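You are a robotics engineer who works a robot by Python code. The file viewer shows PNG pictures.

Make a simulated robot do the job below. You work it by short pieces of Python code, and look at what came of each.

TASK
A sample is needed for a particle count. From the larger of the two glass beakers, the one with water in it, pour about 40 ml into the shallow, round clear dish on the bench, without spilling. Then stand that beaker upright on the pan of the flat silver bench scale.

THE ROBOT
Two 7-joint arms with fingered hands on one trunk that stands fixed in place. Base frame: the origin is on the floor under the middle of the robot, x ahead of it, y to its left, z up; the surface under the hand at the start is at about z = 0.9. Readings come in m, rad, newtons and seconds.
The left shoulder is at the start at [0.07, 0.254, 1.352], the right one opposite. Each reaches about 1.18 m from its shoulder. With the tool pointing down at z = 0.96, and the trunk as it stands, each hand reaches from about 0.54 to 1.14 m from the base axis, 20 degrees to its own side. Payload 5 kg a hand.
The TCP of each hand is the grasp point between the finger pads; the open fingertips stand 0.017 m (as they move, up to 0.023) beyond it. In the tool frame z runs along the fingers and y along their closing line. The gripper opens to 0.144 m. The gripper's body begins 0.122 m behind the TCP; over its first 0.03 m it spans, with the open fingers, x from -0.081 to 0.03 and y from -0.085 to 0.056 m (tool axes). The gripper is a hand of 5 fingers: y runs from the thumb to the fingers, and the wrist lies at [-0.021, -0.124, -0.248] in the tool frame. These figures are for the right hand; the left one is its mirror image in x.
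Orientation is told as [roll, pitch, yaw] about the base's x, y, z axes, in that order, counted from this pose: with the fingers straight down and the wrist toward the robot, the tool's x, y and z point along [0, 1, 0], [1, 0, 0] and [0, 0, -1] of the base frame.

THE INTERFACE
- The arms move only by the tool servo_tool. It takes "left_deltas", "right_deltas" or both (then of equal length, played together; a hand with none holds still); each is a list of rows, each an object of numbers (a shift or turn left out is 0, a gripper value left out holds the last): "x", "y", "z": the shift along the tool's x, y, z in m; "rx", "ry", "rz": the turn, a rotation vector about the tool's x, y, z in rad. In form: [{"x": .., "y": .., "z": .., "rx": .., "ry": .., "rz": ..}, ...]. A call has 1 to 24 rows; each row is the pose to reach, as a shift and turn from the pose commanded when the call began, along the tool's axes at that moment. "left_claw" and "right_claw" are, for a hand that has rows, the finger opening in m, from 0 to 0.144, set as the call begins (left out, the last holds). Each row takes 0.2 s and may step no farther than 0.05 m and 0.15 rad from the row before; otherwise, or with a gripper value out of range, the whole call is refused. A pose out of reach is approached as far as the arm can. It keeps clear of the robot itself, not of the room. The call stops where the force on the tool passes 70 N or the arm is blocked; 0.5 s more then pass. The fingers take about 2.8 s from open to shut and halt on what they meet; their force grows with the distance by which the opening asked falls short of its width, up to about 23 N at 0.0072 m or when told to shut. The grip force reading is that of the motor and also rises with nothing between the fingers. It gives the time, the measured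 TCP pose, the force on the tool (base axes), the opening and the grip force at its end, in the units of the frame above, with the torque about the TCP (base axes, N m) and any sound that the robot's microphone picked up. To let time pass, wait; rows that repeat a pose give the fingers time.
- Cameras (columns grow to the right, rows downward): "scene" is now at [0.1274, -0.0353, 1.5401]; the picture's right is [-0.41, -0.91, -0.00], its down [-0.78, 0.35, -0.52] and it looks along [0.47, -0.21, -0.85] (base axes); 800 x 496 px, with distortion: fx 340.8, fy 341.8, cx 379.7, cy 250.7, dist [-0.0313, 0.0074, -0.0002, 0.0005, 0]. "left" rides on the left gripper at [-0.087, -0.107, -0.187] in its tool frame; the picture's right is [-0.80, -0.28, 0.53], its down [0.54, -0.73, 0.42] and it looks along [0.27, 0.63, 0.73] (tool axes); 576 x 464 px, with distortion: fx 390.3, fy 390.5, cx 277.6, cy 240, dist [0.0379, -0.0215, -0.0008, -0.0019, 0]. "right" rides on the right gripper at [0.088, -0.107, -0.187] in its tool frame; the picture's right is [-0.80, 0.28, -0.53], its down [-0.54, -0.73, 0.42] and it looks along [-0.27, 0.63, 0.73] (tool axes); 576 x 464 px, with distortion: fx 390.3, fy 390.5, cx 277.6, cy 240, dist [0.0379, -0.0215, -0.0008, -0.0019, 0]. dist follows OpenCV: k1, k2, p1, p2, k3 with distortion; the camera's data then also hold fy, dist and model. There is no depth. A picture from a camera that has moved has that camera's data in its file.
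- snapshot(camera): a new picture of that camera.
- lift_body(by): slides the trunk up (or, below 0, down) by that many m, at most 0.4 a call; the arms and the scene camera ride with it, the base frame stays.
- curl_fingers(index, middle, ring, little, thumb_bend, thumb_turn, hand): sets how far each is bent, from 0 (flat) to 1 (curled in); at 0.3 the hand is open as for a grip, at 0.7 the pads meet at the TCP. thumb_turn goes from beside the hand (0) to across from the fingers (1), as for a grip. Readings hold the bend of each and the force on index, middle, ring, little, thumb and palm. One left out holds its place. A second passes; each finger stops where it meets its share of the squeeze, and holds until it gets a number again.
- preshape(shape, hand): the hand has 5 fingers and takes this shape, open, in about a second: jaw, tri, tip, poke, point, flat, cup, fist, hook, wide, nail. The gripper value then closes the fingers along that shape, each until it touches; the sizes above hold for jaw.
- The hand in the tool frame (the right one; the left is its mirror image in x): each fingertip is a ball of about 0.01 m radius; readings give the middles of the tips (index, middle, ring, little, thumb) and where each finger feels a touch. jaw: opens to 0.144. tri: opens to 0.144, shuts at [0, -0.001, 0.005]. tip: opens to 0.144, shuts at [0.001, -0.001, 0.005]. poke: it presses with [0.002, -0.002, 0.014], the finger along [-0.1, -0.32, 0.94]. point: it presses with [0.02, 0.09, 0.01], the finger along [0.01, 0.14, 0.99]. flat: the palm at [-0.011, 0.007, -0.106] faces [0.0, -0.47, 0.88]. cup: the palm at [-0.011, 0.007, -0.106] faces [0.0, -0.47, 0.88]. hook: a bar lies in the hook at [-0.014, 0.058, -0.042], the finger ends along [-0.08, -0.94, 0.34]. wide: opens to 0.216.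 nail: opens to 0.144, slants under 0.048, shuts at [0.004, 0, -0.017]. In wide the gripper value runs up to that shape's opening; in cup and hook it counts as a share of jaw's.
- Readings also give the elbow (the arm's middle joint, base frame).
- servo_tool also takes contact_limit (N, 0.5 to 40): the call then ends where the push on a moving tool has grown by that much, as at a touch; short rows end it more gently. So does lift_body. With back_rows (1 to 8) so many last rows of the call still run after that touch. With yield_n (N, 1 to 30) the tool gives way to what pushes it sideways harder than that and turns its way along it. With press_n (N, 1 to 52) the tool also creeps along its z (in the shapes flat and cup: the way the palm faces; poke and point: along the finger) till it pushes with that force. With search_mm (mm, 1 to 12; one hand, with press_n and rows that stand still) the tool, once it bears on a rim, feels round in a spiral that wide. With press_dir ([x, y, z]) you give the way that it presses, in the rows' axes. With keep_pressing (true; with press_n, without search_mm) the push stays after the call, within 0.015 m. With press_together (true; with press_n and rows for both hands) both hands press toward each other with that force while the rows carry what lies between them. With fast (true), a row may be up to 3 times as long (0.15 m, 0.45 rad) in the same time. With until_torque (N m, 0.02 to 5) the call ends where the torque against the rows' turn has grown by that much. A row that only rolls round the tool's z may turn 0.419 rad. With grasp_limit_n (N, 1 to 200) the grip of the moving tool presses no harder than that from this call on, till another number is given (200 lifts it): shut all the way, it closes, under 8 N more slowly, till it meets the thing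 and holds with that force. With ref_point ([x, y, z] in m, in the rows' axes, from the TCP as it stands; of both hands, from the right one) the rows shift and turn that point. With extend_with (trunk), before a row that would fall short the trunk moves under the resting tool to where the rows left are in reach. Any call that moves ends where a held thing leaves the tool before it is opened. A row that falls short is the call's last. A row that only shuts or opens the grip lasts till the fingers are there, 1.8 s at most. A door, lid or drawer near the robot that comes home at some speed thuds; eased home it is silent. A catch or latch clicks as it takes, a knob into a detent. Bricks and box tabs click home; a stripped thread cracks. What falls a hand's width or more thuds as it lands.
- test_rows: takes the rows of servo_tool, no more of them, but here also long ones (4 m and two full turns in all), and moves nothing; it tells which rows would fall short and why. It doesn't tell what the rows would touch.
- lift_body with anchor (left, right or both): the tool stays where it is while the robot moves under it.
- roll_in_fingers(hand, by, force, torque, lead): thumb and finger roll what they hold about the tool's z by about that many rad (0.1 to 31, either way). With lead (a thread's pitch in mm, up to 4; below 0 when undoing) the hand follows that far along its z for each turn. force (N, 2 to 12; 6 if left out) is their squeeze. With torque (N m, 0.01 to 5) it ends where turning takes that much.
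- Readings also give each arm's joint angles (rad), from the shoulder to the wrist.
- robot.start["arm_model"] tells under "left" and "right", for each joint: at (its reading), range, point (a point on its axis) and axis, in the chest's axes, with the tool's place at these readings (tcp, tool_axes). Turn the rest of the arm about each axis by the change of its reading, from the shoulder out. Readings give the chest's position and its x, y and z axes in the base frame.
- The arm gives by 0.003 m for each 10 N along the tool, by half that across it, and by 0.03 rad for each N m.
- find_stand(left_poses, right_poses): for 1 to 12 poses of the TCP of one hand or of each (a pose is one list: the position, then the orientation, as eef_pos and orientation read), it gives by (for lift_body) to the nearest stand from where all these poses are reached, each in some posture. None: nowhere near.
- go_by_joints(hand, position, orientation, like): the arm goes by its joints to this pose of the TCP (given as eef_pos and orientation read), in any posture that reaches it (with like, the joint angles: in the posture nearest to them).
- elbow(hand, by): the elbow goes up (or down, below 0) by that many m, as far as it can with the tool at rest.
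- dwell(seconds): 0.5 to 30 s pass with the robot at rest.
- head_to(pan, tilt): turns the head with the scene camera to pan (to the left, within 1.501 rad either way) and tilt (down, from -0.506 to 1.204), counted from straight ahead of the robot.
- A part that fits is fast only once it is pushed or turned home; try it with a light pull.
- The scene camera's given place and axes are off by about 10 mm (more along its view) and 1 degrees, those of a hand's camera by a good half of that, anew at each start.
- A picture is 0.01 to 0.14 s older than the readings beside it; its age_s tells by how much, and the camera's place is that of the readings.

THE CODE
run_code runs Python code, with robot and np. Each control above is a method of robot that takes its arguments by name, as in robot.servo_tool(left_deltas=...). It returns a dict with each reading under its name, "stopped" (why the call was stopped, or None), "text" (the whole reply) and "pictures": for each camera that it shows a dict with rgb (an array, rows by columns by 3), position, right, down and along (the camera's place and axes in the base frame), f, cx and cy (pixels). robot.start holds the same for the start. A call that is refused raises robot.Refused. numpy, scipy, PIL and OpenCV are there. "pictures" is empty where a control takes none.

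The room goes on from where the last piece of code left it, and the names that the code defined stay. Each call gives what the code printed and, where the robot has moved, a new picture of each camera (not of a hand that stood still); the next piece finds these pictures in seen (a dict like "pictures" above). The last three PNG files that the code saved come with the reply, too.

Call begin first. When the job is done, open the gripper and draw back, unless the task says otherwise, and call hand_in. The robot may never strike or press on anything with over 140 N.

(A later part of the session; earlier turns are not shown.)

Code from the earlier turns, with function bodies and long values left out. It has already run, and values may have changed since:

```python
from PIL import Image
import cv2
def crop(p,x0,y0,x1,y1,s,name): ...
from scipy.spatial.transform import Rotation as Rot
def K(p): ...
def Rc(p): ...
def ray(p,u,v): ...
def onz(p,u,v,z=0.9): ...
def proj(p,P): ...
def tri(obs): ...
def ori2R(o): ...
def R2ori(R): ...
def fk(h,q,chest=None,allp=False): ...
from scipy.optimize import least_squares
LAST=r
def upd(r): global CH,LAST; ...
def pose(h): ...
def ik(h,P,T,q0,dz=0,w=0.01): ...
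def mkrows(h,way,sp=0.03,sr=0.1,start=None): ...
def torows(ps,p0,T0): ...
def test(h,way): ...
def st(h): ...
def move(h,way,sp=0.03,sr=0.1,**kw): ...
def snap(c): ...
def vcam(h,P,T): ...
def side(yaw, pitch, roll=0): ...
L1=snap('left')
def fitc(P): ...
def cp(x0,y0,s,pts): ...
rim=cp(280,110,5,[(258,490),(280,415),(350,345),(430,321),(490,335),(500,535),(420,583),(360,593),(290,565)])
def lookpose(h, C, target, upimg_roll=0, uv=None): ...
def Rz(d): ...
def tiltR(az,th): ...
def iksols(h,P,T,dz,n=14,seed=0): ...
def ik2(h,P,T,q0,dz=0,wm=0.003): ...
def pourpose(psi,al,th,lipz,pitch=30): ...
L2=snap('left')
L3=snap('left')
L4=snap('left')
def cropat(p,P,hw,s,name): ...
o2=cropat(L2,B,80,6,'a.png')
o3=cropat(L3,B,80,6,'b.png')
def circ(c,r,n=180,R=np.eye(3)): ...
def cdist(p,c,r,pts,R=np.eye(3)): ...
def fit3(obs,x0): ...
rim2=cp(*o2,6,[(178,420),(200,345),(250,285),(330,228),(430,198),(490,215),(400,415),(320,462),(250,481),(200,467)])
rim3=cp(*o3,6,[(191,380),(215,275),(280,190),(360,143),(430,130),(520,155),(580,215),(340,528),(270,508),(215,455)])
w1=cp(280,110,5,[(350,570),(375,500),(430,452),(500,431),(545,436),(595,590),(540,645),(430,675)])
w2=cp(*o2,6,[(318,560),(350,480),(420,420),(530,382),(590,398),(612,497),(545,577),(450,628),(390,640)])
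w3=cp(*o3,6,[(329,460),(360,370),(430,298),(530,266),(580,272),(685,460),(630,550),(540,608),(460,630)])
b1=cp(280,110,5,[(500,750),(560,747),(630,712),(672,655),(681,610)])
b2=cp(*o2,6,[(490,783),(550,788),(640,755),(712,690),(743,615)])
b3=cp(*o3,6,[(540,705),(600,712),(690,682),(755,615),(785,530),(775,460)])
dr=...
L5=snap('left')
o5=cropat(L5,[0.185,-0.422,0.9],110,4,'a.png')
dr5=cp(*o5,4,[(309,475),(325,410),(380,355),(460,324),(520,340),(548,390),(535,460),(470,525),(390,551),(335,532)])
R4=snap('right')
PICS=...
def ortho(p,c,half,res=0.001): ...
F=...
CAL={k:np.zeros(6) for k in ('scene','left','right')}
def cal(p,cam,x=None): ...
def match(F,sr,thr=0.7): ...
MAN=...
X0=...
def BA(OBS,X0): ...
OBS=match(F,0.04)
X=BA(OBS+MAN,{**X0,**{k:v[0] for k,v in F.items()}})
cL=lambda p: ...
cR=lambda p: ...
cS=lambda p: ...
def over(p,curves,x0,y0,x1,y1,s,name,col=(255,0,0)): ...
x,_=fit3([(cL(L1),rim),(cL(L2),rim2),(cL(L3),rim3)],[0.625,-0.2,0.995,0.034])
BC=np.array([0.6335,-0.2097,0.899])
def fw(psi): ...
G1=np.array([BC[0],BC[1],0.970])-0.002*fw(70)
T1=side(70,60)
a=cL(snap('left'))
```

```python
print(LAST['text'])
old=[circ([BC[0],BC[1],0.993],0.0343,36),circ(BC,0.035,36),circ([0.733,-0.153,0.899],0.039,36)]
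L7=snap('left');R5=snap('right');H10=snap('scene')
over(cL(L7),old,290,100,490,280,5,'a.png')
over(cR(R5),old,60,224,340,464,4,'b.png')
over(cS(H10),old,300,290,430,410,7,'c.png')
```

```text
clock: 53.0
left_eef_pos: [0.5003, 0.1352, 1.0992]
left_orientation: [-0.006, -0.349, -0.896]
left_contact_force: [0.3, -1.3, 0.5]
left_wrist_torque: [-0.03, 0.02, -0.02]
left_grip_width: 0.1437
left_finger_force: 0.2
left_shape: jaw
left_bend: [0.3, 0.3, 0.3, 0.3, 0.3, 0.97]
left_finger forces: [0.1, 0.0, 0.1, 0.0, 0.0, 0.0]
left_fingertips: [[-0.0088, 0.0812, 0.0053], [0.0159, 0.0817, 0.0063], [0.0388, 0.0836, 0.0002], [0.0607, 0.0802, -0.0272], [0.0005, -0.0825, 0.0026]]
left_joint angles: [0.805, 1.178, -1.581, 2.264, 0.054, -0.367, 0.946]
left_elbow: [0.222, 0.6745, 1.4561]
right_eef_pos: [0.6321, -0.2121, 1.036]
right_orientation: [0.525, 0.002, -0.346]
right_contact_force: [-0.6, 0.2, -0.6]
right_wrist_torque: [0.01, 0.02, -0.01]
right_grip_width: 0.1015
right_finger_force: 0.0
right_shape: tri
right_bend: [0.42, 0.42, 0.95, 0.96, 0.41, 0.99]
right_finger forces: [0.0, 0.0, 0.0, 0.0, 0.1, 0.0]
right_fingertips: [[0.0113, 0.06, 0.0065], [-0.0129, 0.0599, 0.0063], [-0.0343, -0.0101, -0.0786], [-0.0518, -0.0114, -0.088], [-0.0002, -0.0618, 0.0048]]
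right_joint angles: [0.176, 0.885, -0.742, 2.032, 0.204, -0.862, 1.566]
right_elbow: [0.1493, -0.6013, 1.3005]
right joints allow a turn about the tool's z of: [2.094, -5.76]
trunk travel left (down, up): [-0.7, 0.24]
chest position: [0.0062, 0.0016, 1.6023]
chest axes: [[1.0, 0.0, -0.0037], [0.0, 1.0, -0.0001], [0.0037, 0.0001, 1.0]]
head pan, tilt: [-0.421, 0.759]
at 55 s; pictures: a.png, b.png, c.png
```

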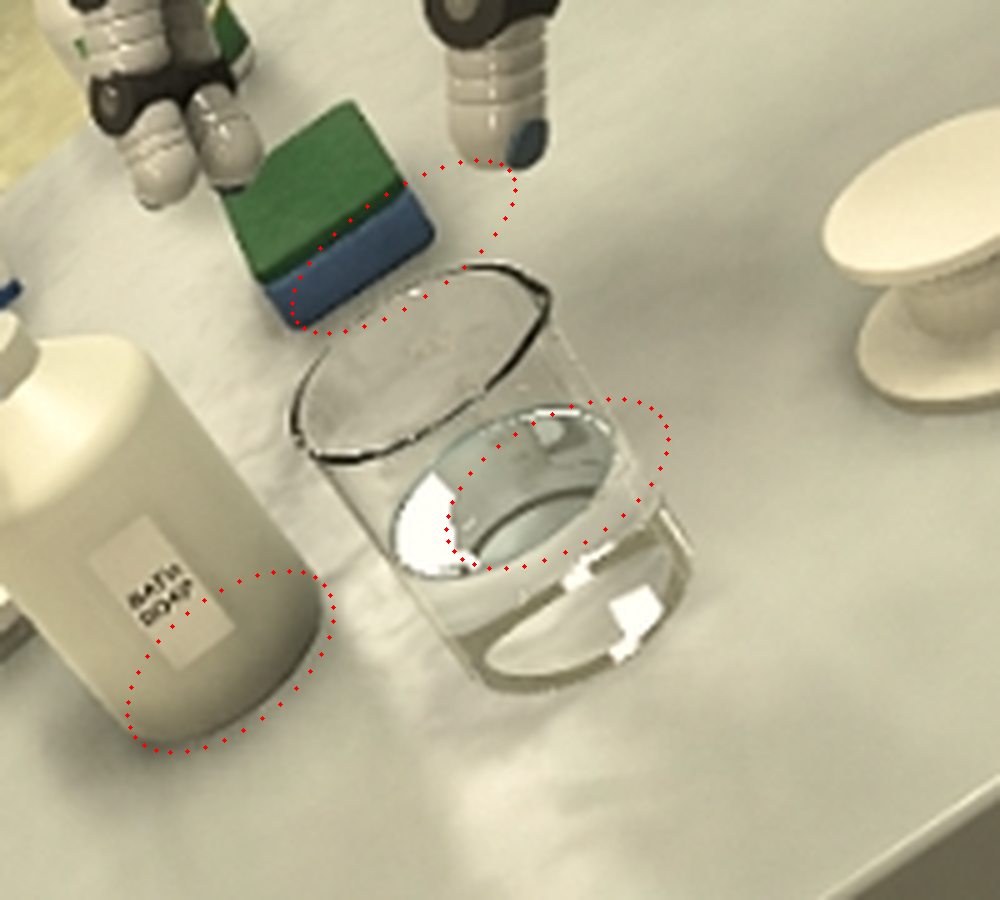

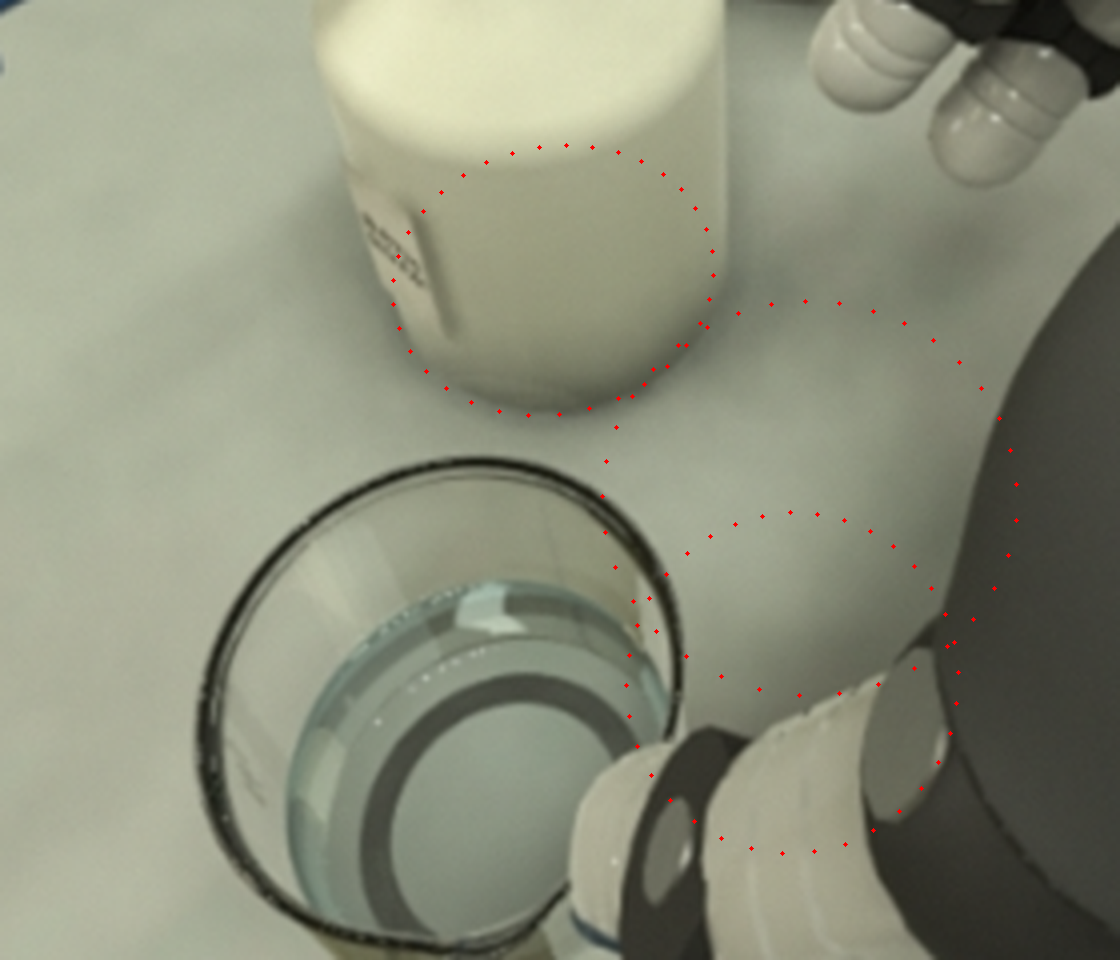

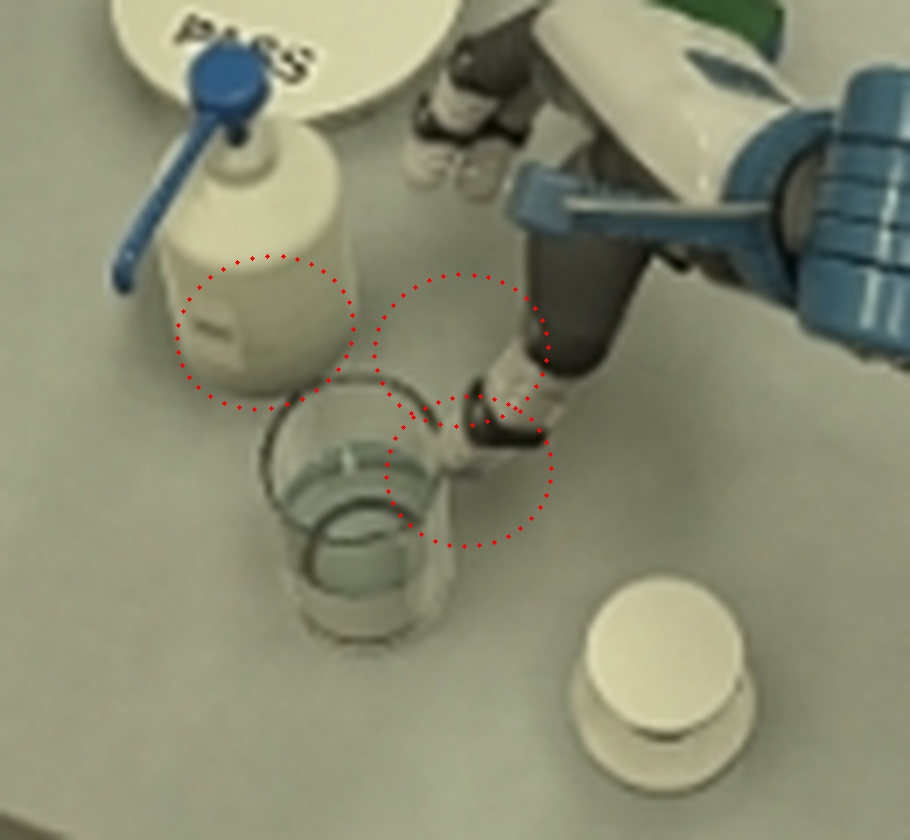

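```python
rl=cp(290,100,5,[(294,420),(322,358),(480,267),(520,277),(480,395),(420,435),(350,460),(310,452)])
rr=cp(60,224,4,[(205,740),(235,610),(320,515),(470,462),(590,500),(660,585),(679,670),(260,875)])
rs=cp(300,290,7,[(266,465),(290,402),(355,376),(410,395),(350,541),(290,520)])
x,e=fit3([(cL(L7),rl),(cR(R5),rr),(cS(H10),rs)],[0.62,-0.15,0.993,0.034]);print(x,e)
s1=onz(cL(L7),*cp(290,100,5,[(548,303)])[0],0.991); print(s1,np.degrees(np.arctan2(s1[1]-x[1],s1[0]-x[0])))
wl=cp(290,100,5,[(393,540),(420,475),(480,425),(550,405),(605,418),(612,460),(540,545),(440,578)])
wr=cp(60,224,4,[(288,800),(330,685),(410,610),(510,580),(600,605),(655,670)])
print('water',fit3([(cL(L7),wl),(cR(R5),wr)],[x[0],x[1],0.946,0.033]))
upd(robot.dwell(seconds=3))
L8=snap('left'); new=[circ(x[:3],x[3],36),circ([x[0],x[1],0.899],0.035,36)]
over(cL(L8),new,290,100,490,280,5,'a.png')
H11=snap('scene'); crop(H11,160,190,720,496,2.5,'b.png')
```

```text
[ 0.6051 -0.1534  0.9929  0.0341] 1.1161964153814223
[ 0.575 -0.166  0.991] -157.3497629694802
water (array([ 0.6059, -0.1537,  0.9468,  0.0313]), np.float64(0.9289824933461356))
at 58 s; pictures: scene, a.png, b.png
```

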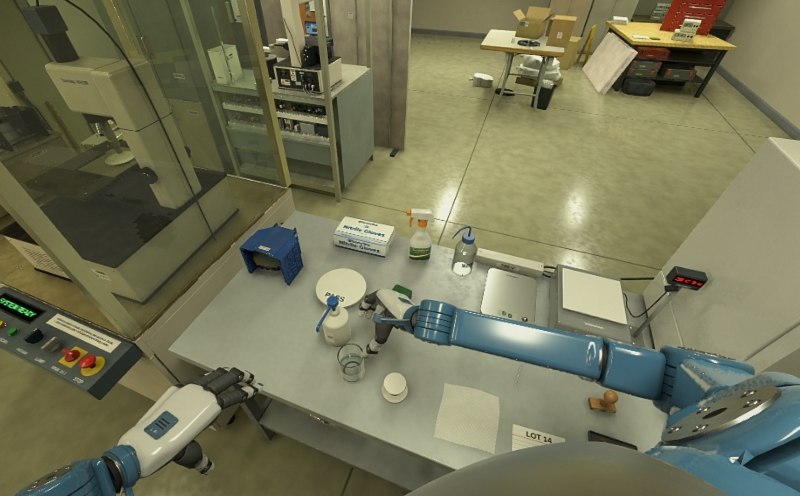

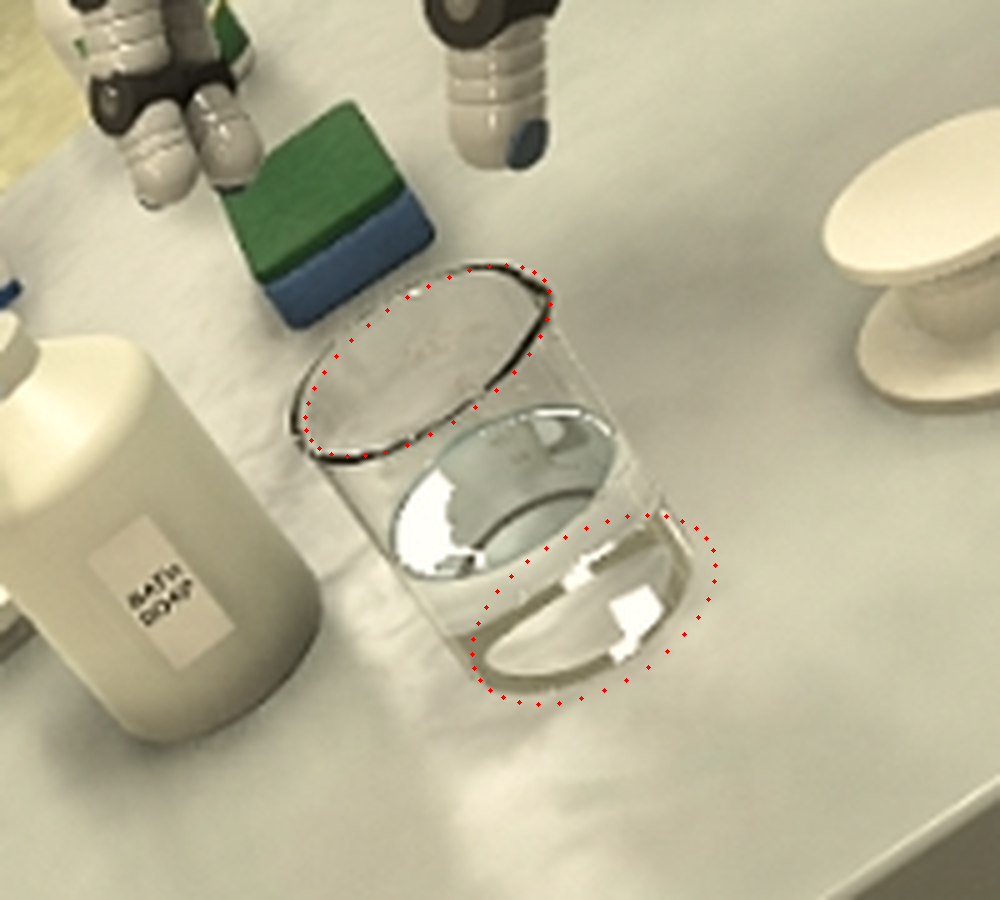

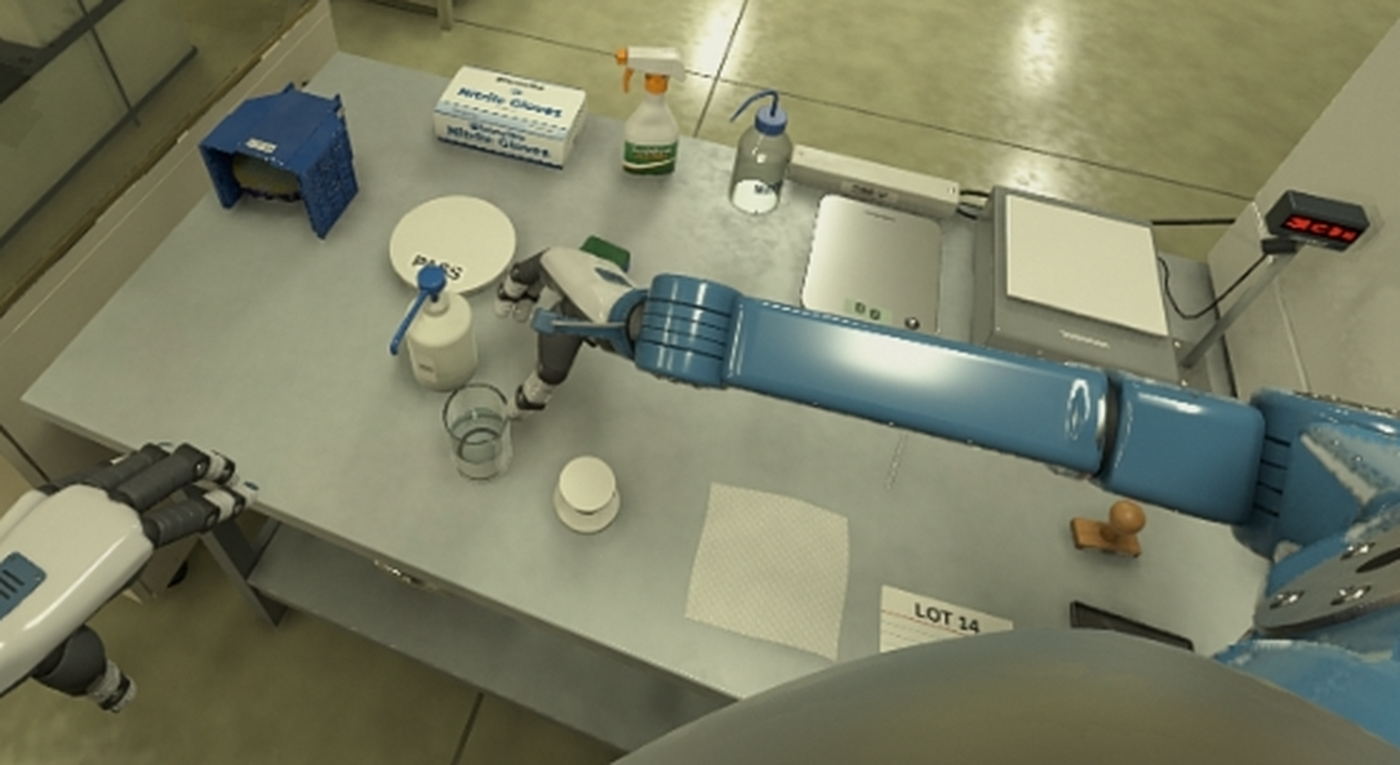

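```python
B1=np.array([0.6062,-0.1537,0.899]); T1=side(50,60); G1=np.array([B1[0],B1[1],0.970])-0.002*fw(50)
B2=np.array([0.635,-0.228,0.899]); PS2=-22; G2=np.array([B2[0],B2[1],0.970])-0.002*fw(PS2)
print(test('right',[(G1+[0,0,0.07],T1),(G1,T1),(G1+[0,0,0.015],T1),(G2+[0,0,0.015],side(30,60)),(G2+[0,0,0.015],side(PS2,60))]))
move('right',[(G1+[0,0,0.075],T1),(G1+[0,0,0.055],T1)],sp=0.02,sr=0.07)
upd(robot.dwell(seconds=1))
R6=snap('right');L9=snap('left')
new=[circ([B1[0],B1[1],0.993],0.0343,36),circ(B1,0.035,36)]
over(cL(L9),new,270,60,490,280,4,'a.png'); over(cR(R6),new,130,200,410,464,3.5,'b.png')
```

```text
every row is in reach
right fingertips at the last pose, as now bent (base frame): [[0.625, -0.288, 0.984], [0.605, -0.28, 0.972], [0.574, -0.192, 1.034], [0.557, -0.183, 1.034], [0.66, -0.17, 0.979]]
right t 59.6 pos [0.6087, -0.1548, 1.024] ori [0.524, -0.001, -0.699] F [0.6, 0.3, -1.0] w 0.1015 
  q [0.066, 0.611, -0.724, 2.091, -0.192, -1.246, 1.819] elb [0.1257, -0.5007, 1.21] stop None
at 61 s; pictures: scene, right, a.png, b.png
```

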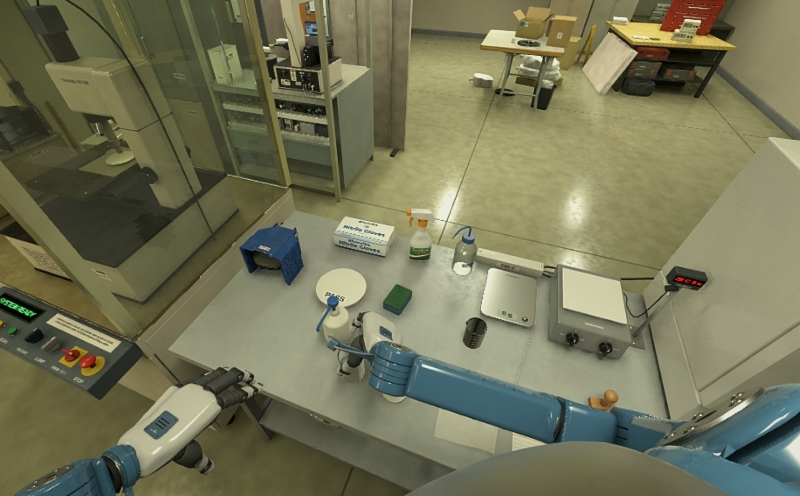

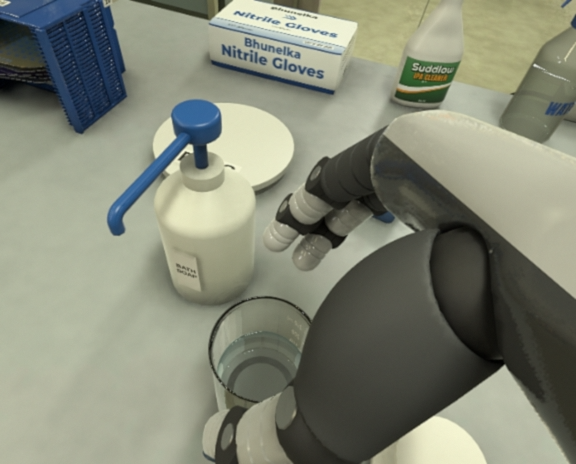

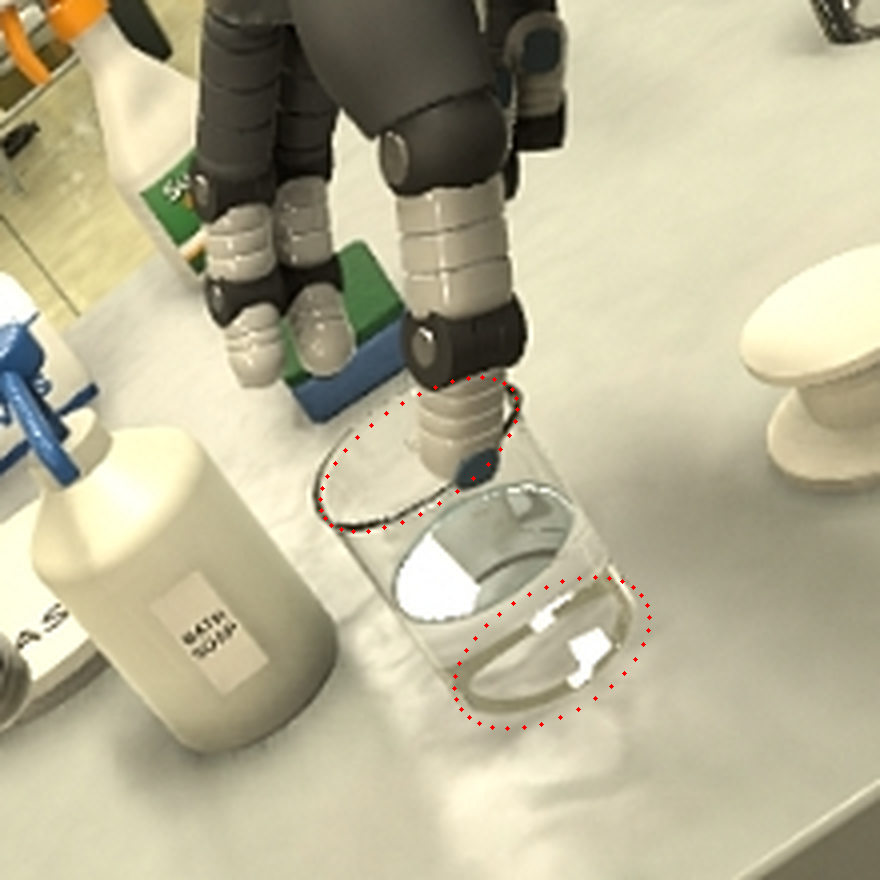

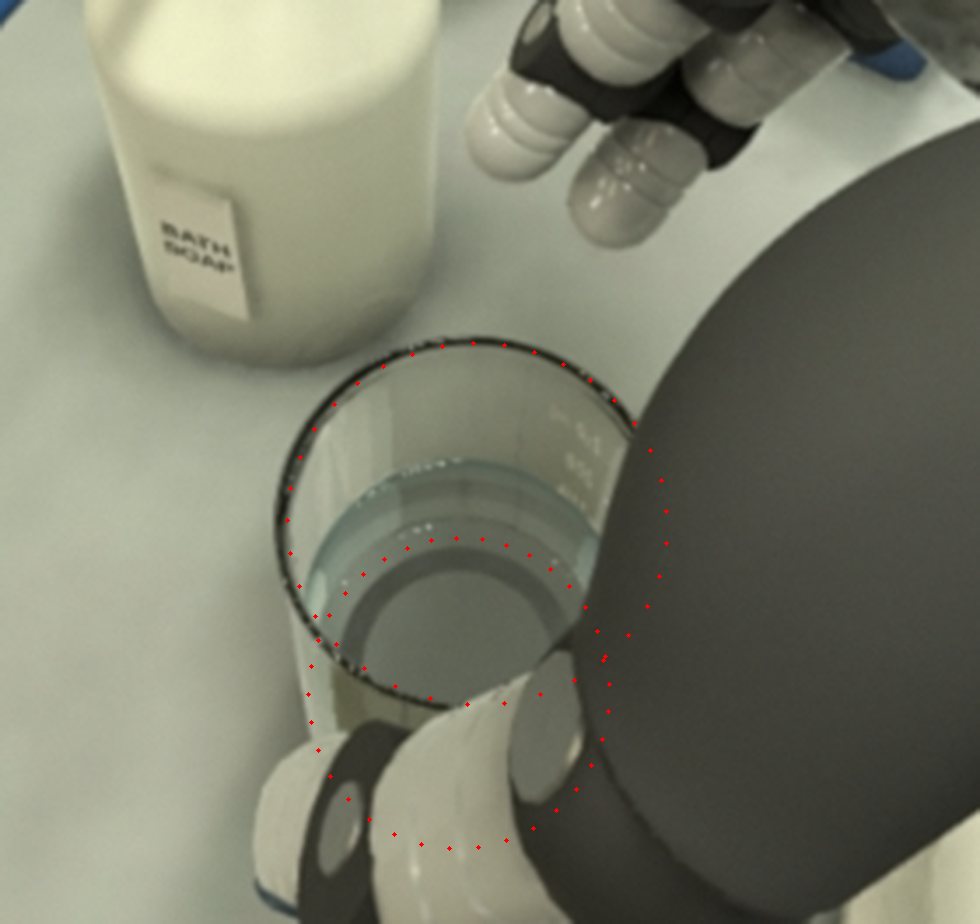

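```python
def info(h='right'):
    r=LAST; print('  ff',r[h+'_finger forces'],'bend',r[h+'_bend'],'grip',r[h+'_finger_force'],'\n  tips',r[h+'_fingertips'],'tq',r[h+'_wrist_torque'])
    for l in r['text'].split('\n'):
        if 'touch' in l or 'sound' in l or 'mean' in l: print('  ',l)
def hold(h,n=1,**kw): return upd(robot.servo_tool(**{h+'_deltas':[{'x':0.0}]*n},**kw))
move('right',[(G1+[0,0,0.045],T1),(G1,T1)],sp=0.01,contact_limit=4)
info()
if not LAST['stopped'] and np.linalg.norm(pose('right')[0]-G1)<0.003:
    hold('right',6,right_claw=0.08,grasp_limit_n=10); st('right');info()
L9=snap('left'); over(cL(L9),new,270,60,490,280,4,'a.png')
```

```text
right t 63.2 pos [0.6021, -0.1529, 0.9693] ori [0.522, -0.001, -0.699] F [0.1, 0.1, 0.1] w 0.1015 
  q [0.035, 0.585, -0.745, 1.983, -0.26, -1.143, 1.864] elb [0.1089, -0.4929, 1.1992] stop None
  ff [0.0, 0.1, 0.1, 0.1, 0.0, 0.0] bend [0.42, 0.42, 0.95, 0.96, 0.41, 0.99] grip 0.0 
  tips [[0.0113, 0.06, 0.0065], [-0.0129, 0.0599, 0.0063], [-0.0343, -0.0101, -0.0786], [-0.0518, -0.0114, -0.088], [-0.0002, -0.0618, 0.0048]] tq [0.0, 0.0, 0.0]
at 63 s; pictures: scene, right, a.png
```

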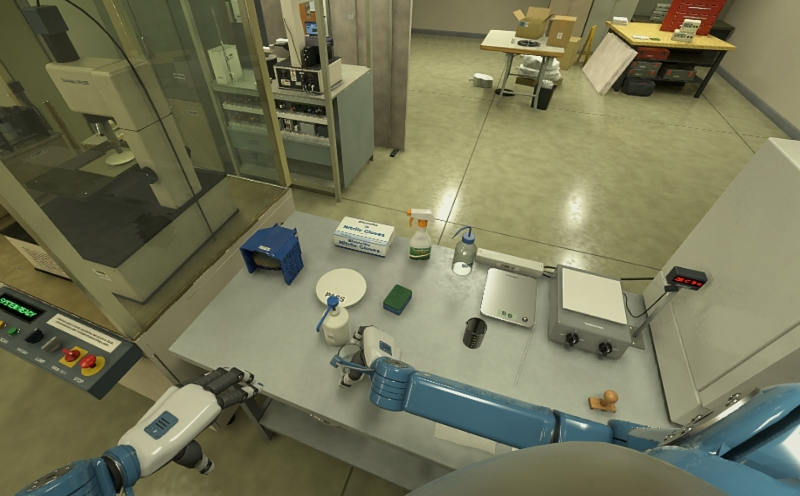

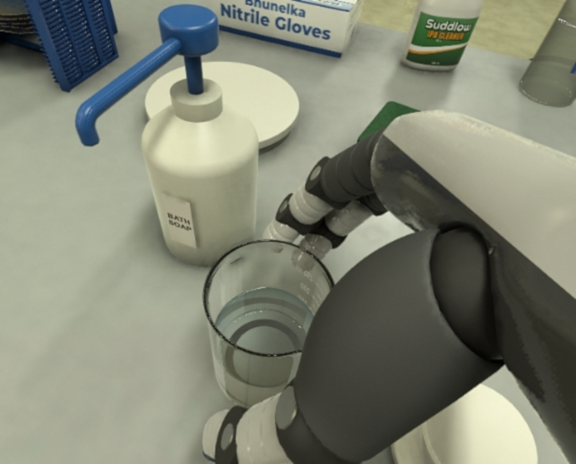

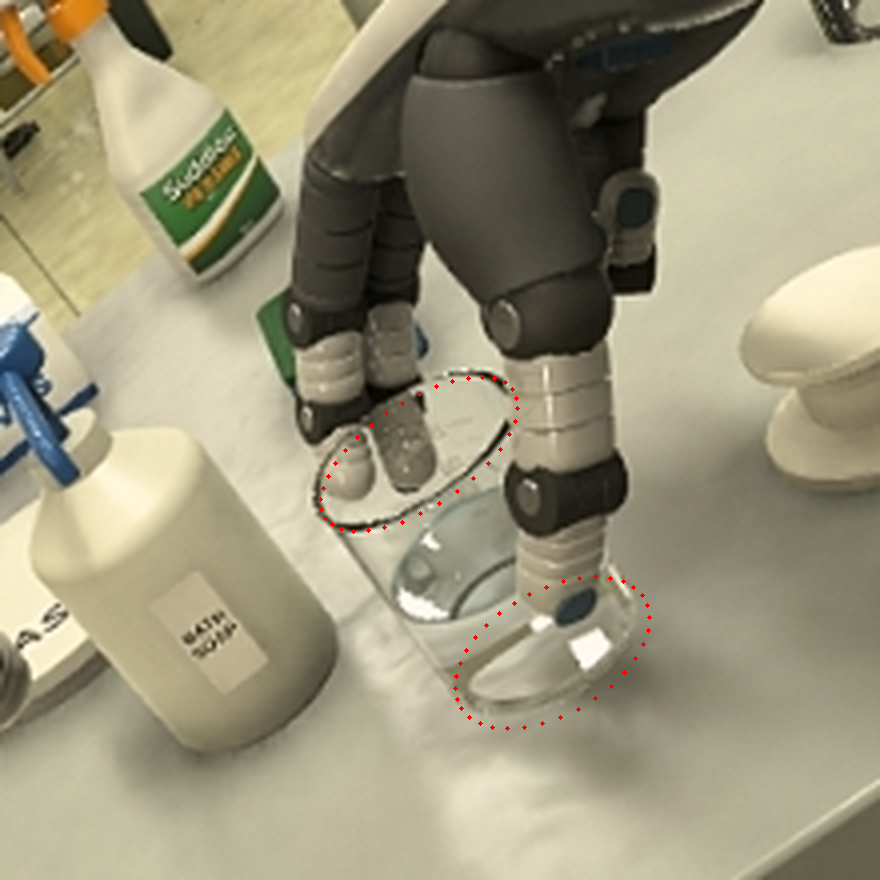

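```python
def settle(h,P,T,tol=0.001,n=3):
    for i in range(n):
        hold(h,2); p,t=pose(h)
        if np.linalg.norm(p-P)<tol and np.linalg.norm(Rot.from_matrix(t.T@T).as_rotvec())<0.005: break
        upd(robot.servo_tool(**{h+'_deltas':torows([(P,T)]*2,p,t)}))
    st(h)
upd(robot.dwell(seconds=1)); st('right')
settle('right',G1,T1)
hold('right',3,right_claw=0.082,grasp_limit_n=7); info()
hold('right',8,right_claw=0.0,grasp_limit_n=7); st('right');info()
L9=snap('left'); over(cL(L9),new,270,60,490,280,4,'a.png')
```

```text
right t 64.2 pos [0.602, -0.153, 0.9698] ori [0.525, -0.003, -0.7] F [-1.0, -0.4, -0.2] w 0.1015 
  q [0.035, 0.585, -0.745, 1.983, -0.26, -1.143, 1.864] elb [0.1089, -0.4929, 1.1992] stop None
right t 65.8 pos [0.6051, -0.1555, 0.9694] ori [0.522, -0.002, -0.7] F [0.2, -0.4, 0.1] w 0.1015 
  q [0.037, 0.588, -0.742, 1.979, -0.255, -1.14, 1.862] elb [0.1073, -0.4942, 1.2006] stop None
  ff [0.0, 0.0, 0.0, 0.0, 0.0, 0.0] bend [0.47, 0.47, 0.95, 0.96, 0.47, 1.0] grip 0.0 
  tips [[0.0129, 0.0512, 0.0064], [-0.0126, 0.0512, 0.0063], [-0.0343, -0.0101, -0.0786], [-0.0512, -0.0116, -0.0872], [0.0002, -0.0531, 0.0037]] tq [0.02, -0.01, 0.01]
   left_mean force: [0.01, -0.19, 0.15]
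   right_mean force: [0.13, -0.15, 0.17]
right t 70.0 pos [0.605, -0.1555, 0.9693] ori [0.522, -0.002, -0.7] F [-0.6, 0.0, -0.5] w 0.0628 
  q [0.037, 0.588, -0.742, 1.979, -0.255, -1.14, 1.862] elb [0.1098, -0.4936, 1.2002] stop None
  ff [3.1, 3.3, 0.0, 0.0, 6.8, 0.0] bend [0.53, 0.53, 1.0, 1.0, 0.52, 1.0] grip 7.4 
  tips [[0.0116, 0.0402, 0.0058], [-0.0124, 0.0406, 0.0053], [-0.0359, -0.0067, -0.0921], [-0.0532, -0.0072, -0.1004], [0.0004, -0.0437, 0.0037]] tq [0.0, -0.02, 0.0]
   left_mean force: [-0.12, -0.1, 0.01]
   right_mean force: [-0.25, 0.09, -0.03]
   right_touch: [[0.0111, 0.0338, 0.0051], [-0.0098, 0.0325, 0.0061], -, -, [0.0021, -0.0349, 0.006]]
at 70 s; pictures: scene, right, a.png
```

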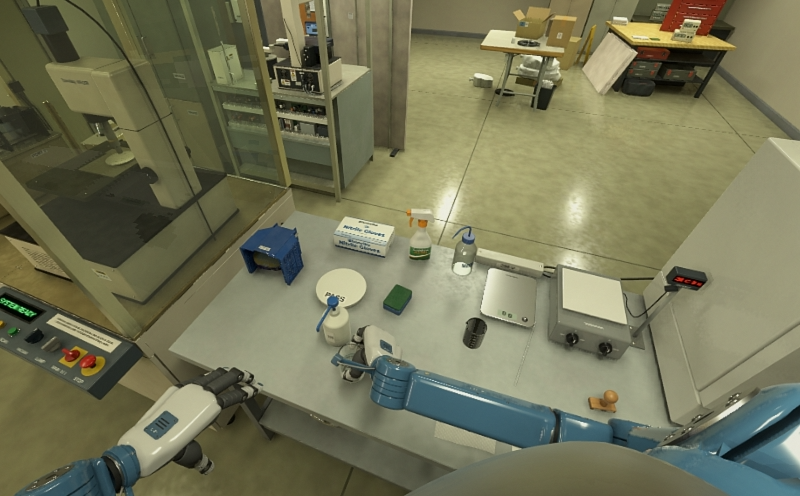

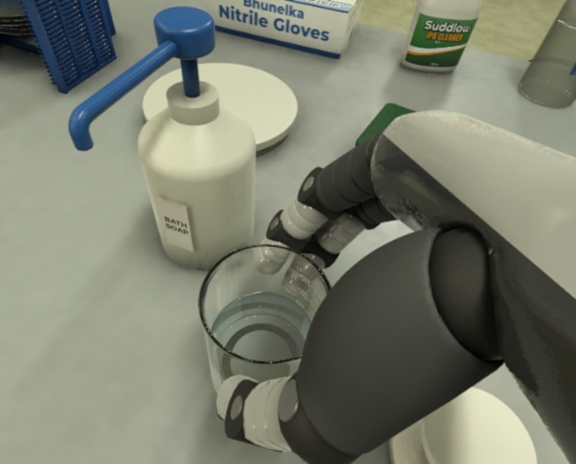

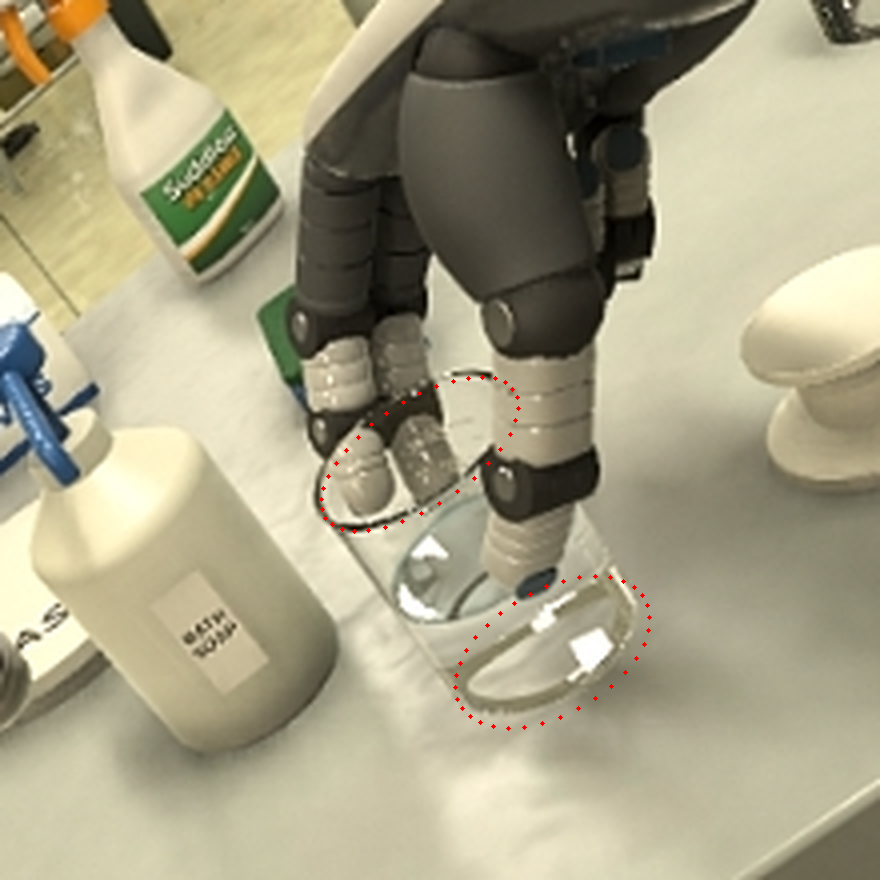

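```python
hold('right',4,right_claw=0.0,grasp_limit_n=13); info()
def smooth(h,P,T,n,**kw):
    p0,T0=pose(h); rv=Rot.from_matrix(T0.T@T).as_rotvec(); ps=[]
    for i in range(1,n+1):
        s=0.5-0.5*np.cos(np.pi*i/n); ps.append((p0+(np.array(P)-p0)*s,T0@Rot.from_rotvec(rv*s).as_matrix()))
    r=upd(robot.servo_tool(**{h+'_deltas':torows(ps,p0,T0)},**kw)); st(h); return r
smooth('right',G1+[0,0,0.015],T1,6)
upd(robot.dwell(seconds=10)); info(); print(LAST['text'][:700])
L9=snap('left'); over(cL(L9),[c+[0,0,0.015] for c in new],270,60,490,280,4,'a.png')
```

```text
ff [6.1, 6.0, 0.0, 0.1, 11.8, 0.0] bend [0.53, 0.53, 1.0, 1.0, 0.53, 1.0] grip 13.8 
  tips [[0.0116, 0.0402, 0.0058], [-0.0115, 0.0402, 0.005], [-0.0358, -0.0056, -0.093], [-0.0521, -0.0077, -0.0999], [0.0004, -0.0437, 0.0037]] tq [0.01, 0.01, -0.03]
   left_mean force: [0.43, -0.21, 0.07]
   right_mean force: [-0.29, 0.05, -0.32]
   right_touch: [[0.0112, 0.0319, 0.0052], [-0.0096, 0.0328, 0.0066], -, -, [0.0018, -0.035, 0.0052]]
right t 72.4 pos [0.6065, -0.1554, 0.985] ori [0.52, -0.002, -0.693] F [-0.4, 0.6, -3.2] w 0.0611 
  q [0.051, 0.606, -0.742, 2.012, -0.227, -1.164, 1.848] elb [0.1169, -0.4996, 1.2042] stop None
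  ff [6.2, 6.6, 0.0, 0.0, 12.2, 0.0] bend [0.53, 0.53, 1.0, 1.0, 0.52, 1.0] grip 13.0 
  tips [[0.0116, 0.0402, 0.0058], [-0.012, 0.0403, 0.0063], [-0.0358, -0.0056, -0.093], [-0.0521, -0.0077, -0.0999], [-0.0015, -0.0432, 0.0043]] tq [-0.02, 0.0, -0.07]
   left_mean force: [0.03, -0.03, 0.03]
   right_mean force: [-0.05, -0.01, -2.35]
   right_touch: [[0.0113, 0.0325, 0.0046], [-0.0096, 0.0333, 0.0065], -, -, [0.0017, -0.035, 0.0053]]
clock: 82.4
left_eef_pos: [0.5006, 0.1366, 1.1004]
left_orientation: [-0.006, -0.348, -0.896]
left_contact_force: [0.1, 0.4, -0.4]
left_mean force: [0.03, -0.03, 0.03]
left_wrist_torque: [0.0, -0.02, 0.02]
left_grip_width: 0.1437
left_finger_force: 0.1
left_shape: jaw
left_bend: [0.3, 0.3, 0.3, 0.3, 0.3, 0.97]
left_finger forces: [0.1, 0.0, 0.1, 0.0, 0.0, 0.0]
left_fingertips: [[-0.0088, 0.0812, 0.0053], [0.0159, 0.0817, 0.0063], [0.0388, 0.0836, 0.0002], [0.0607, 0.0802, -0.0272], [0.0005, -0.0825, 0.0026]]
left_joint angles: [0.805, 1.178, -1.581, 2.262, 0.054, -0.367, 0.946]
left_elbow: [0.222, 0.6745, 1.4561]
right_eef_pos: [0.6064, -0.1552, 0.985]
right_orientation: [0.522, -0.002, -0.6
at 82 s; pictures: scene, right, a.png
```

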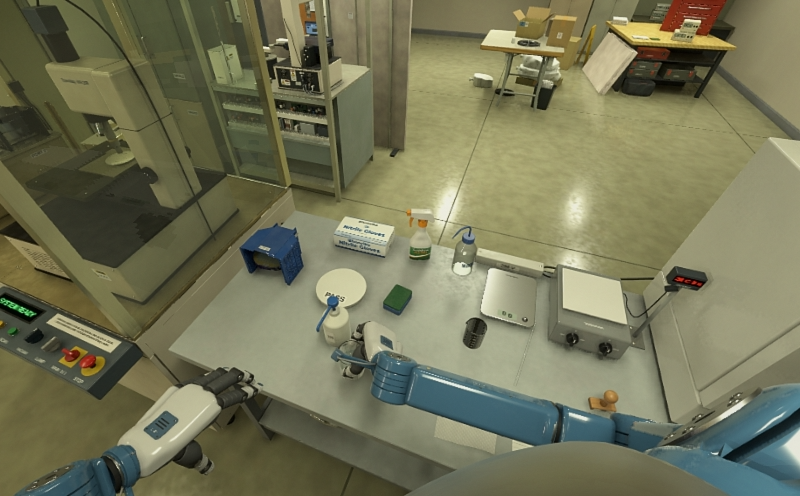

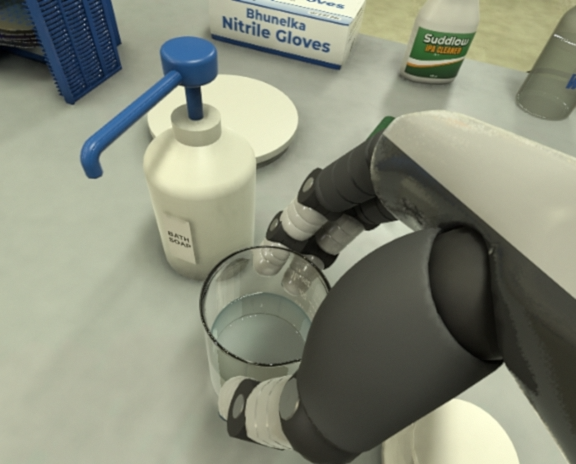

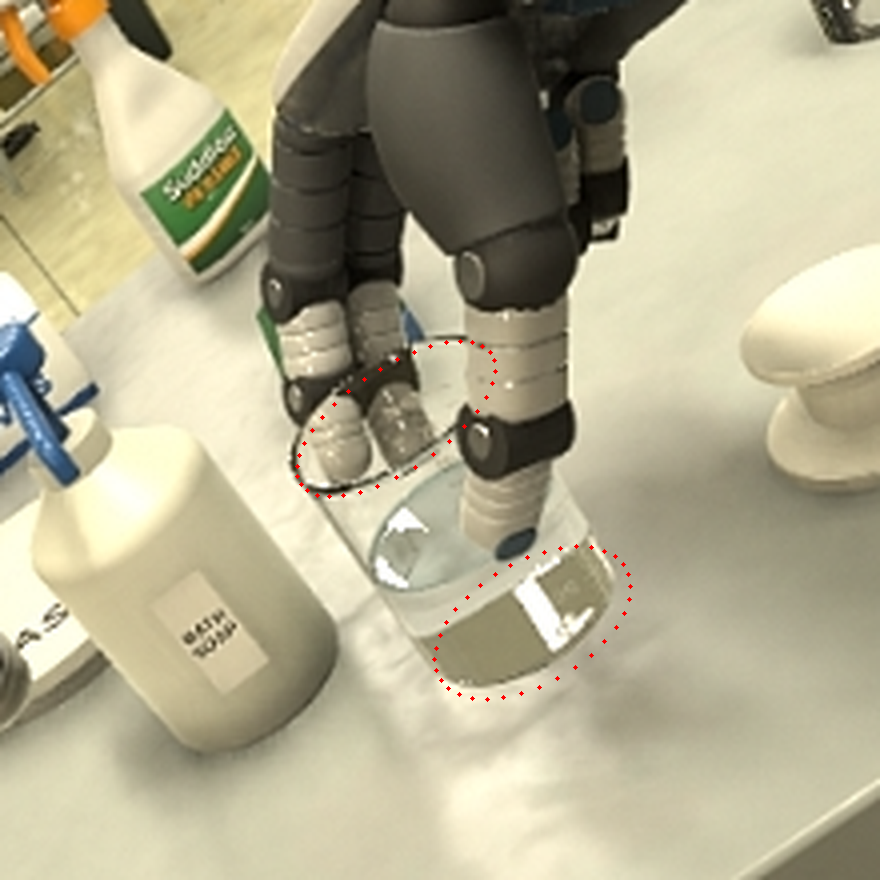

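```python
Gm=np.array([B2[0],B2[1],0.988])-0.002*fw(30)
smooth('right',Gm,side(30,60),14)
smooth('right',G2+[0,0,0.016],side(PS2,60),20)
settle('right',G2+[0,0,0.008],side(PS2,60))
info()
L9=snap('left'); new2=[circ([B2[0],B2[1],0.993],0.0343,36),circ(B2,0.035,36)];over(cL(L9),[c+[0,0,0.008] for c in new2],270,40,490,260,4,'a.png')
```

```text
right t 85.5 pos [0.6332, -0.2296, 0.9881] ori [0.52, 0.006, -1.043] F [-0.5, 0.1, -2.6] w 0.0595 
  q [0.031, 0.534, -0.63, 1.972, -0.304, -1.356, 2.007] elb [0.109, -0.4721, 1.1886] stop None
right t 90.3 pos [0.633, -0.228, 0.9873] ori [0.524, 0.002, -1.958] F [0.2, 0.6, -2.8] w 0.0594 
  q [0.147, 0.079, -0.511, 1.677, -0.679, -1.937, 2.424] elb [0.1689, -0.2743, 1.1429] stop None
right t 93.9 pos [0.6334, -0.2273, 0.9782] ori [0.52, -0.003, -1.958] F [-0.2, 0.7, -1.8] w 0.06 
  q [0.15, 0.082, -0.518, 1.656, -0.67, -1.93, 2.44] elb [0.1696, -0.2751, 1.1429] stop None
  ff [6.1, 6.1, 0.1, 0.1, 12.0, 0.0] bend [0.53, 0.53, 1.0, 1.0, 0.54, 1.0] grip 13.2 
  tips [[0.0116, 0.0402, 0.0058], [-0.0125, 0.0397, 0.0058], [-0.0358, -0.0056, -0.093], [-0.0521, -0.0077, -0.0999], [-0.0008, -0.0431, 0.0041]] tq [0.02, 0.03, 0.0]
   right_touch: [[0.0103, 0.0322, 0.0051], [-0.0104, 0.0327, 0.0069], -, -, [0.0013, -0.0349, 0.0049]]
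at 94 s; pictures: scene, right, a.png
```

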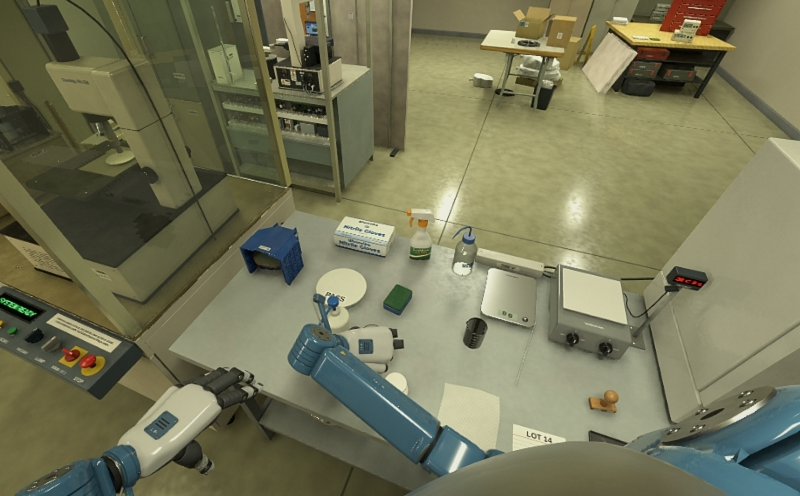

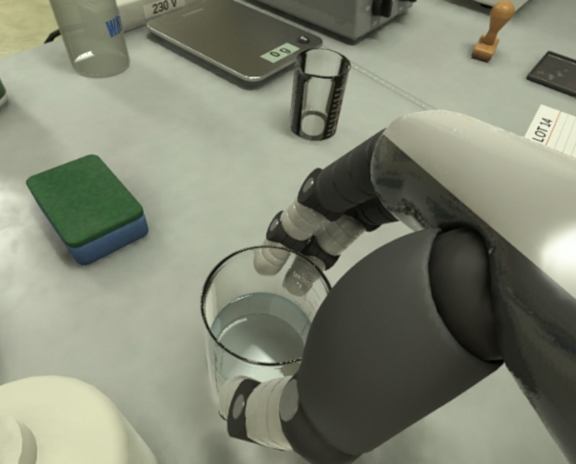

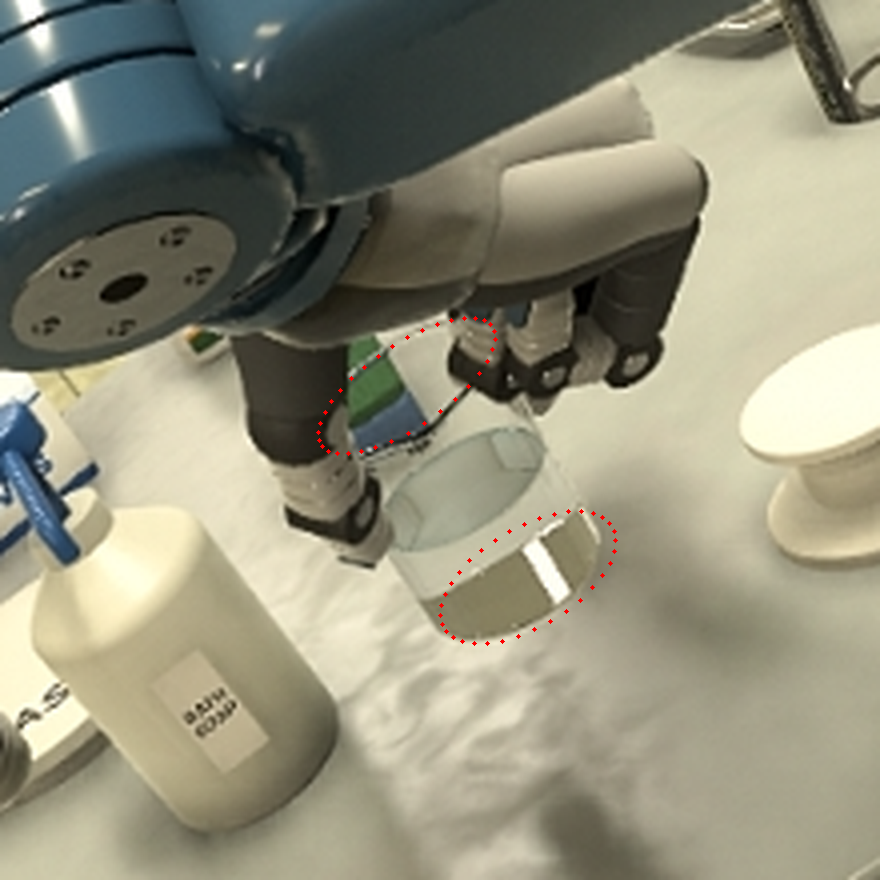

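```python
def shift(h,d,n=2,extra=0,**kw):
    p,T=pose(h); d=T.T@np.array(d,float); rows=[dict(x=float(d[0]*s),y=float(d[1]*s),z=float(d[2]*s)) for s in list(np.arange(1,n+1)/n)+[1]*extra]
    return upd(robot.servo_tool(**{h+'_deltas':rows},**kw))
def lower(h,zmin,step=0.001,first=0):
    if first: shift(h,[0,0,-first],4,contact_limit=3)
    while True:
        r=upd(robot.dwell(seconds=0.8)); f=r[h+'_mean force']; z=r[h+'_eef_pos'][2]; print(z,f)
        if f[2]>-0.3 or z<zmin: return f[2]>-0.3
        shift(h,[0,0,-step],2)
ok=lower('right',0.965,0.0012,0.005)
if ok:
    hold('right',5,right_claw=0.075); hold('right',5,right_claw=0.10); info()
    p,T=pose('right'); smooth('right',p+[0,0,0.085],T,12)
L9=snap('left'); over(cL(L9),new2,270,40,490,260,4,'a.png')
```

```text
0.974 [-0.34, -0.15, -2.43]
0.9734 [-0.16, -0.24, -2.68]
0.9693 [0.78, -0.03, -1.06]
0.9704 [0.49, -0.28, -0.85]
0.9699 [1.36, -1.11, 1.58]
  ff [0.0, 0.1, 0.1, 0.0, 0.0, 0.0] bend [0.42, 0.42, 0.95, 0.96, 0.43, 0.99] grip 0.1 
  tips [[0.0128, 0.0595, 0.0055], [-0.0129, 0.0597, 0.006], [-0.035, -0.0103, -0.0786], [-0.0522, -0.0122, -0.088], [-0.0002, -0.061, 0.0044]] tq [0.01, 0.04, -0.01]
   left_mean force: [0.12, -0.02, -0.04]
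   right_mean force: [-0.19, -0.09, -0.03]
right t 108.5 pos [0.6334, -0.2277, 1.0549] ori [0.521, -0.002, -1.956] F [0.2, 0.4, -1.1] w 0.0995 
  q [0.154, 0.033, -0.461, 1.799, -0.77, -2.016, 2.265] elb [0.1749, -0.2542, 1.1439] stop None
at 108 s; pictures: scene, right, a.png
```

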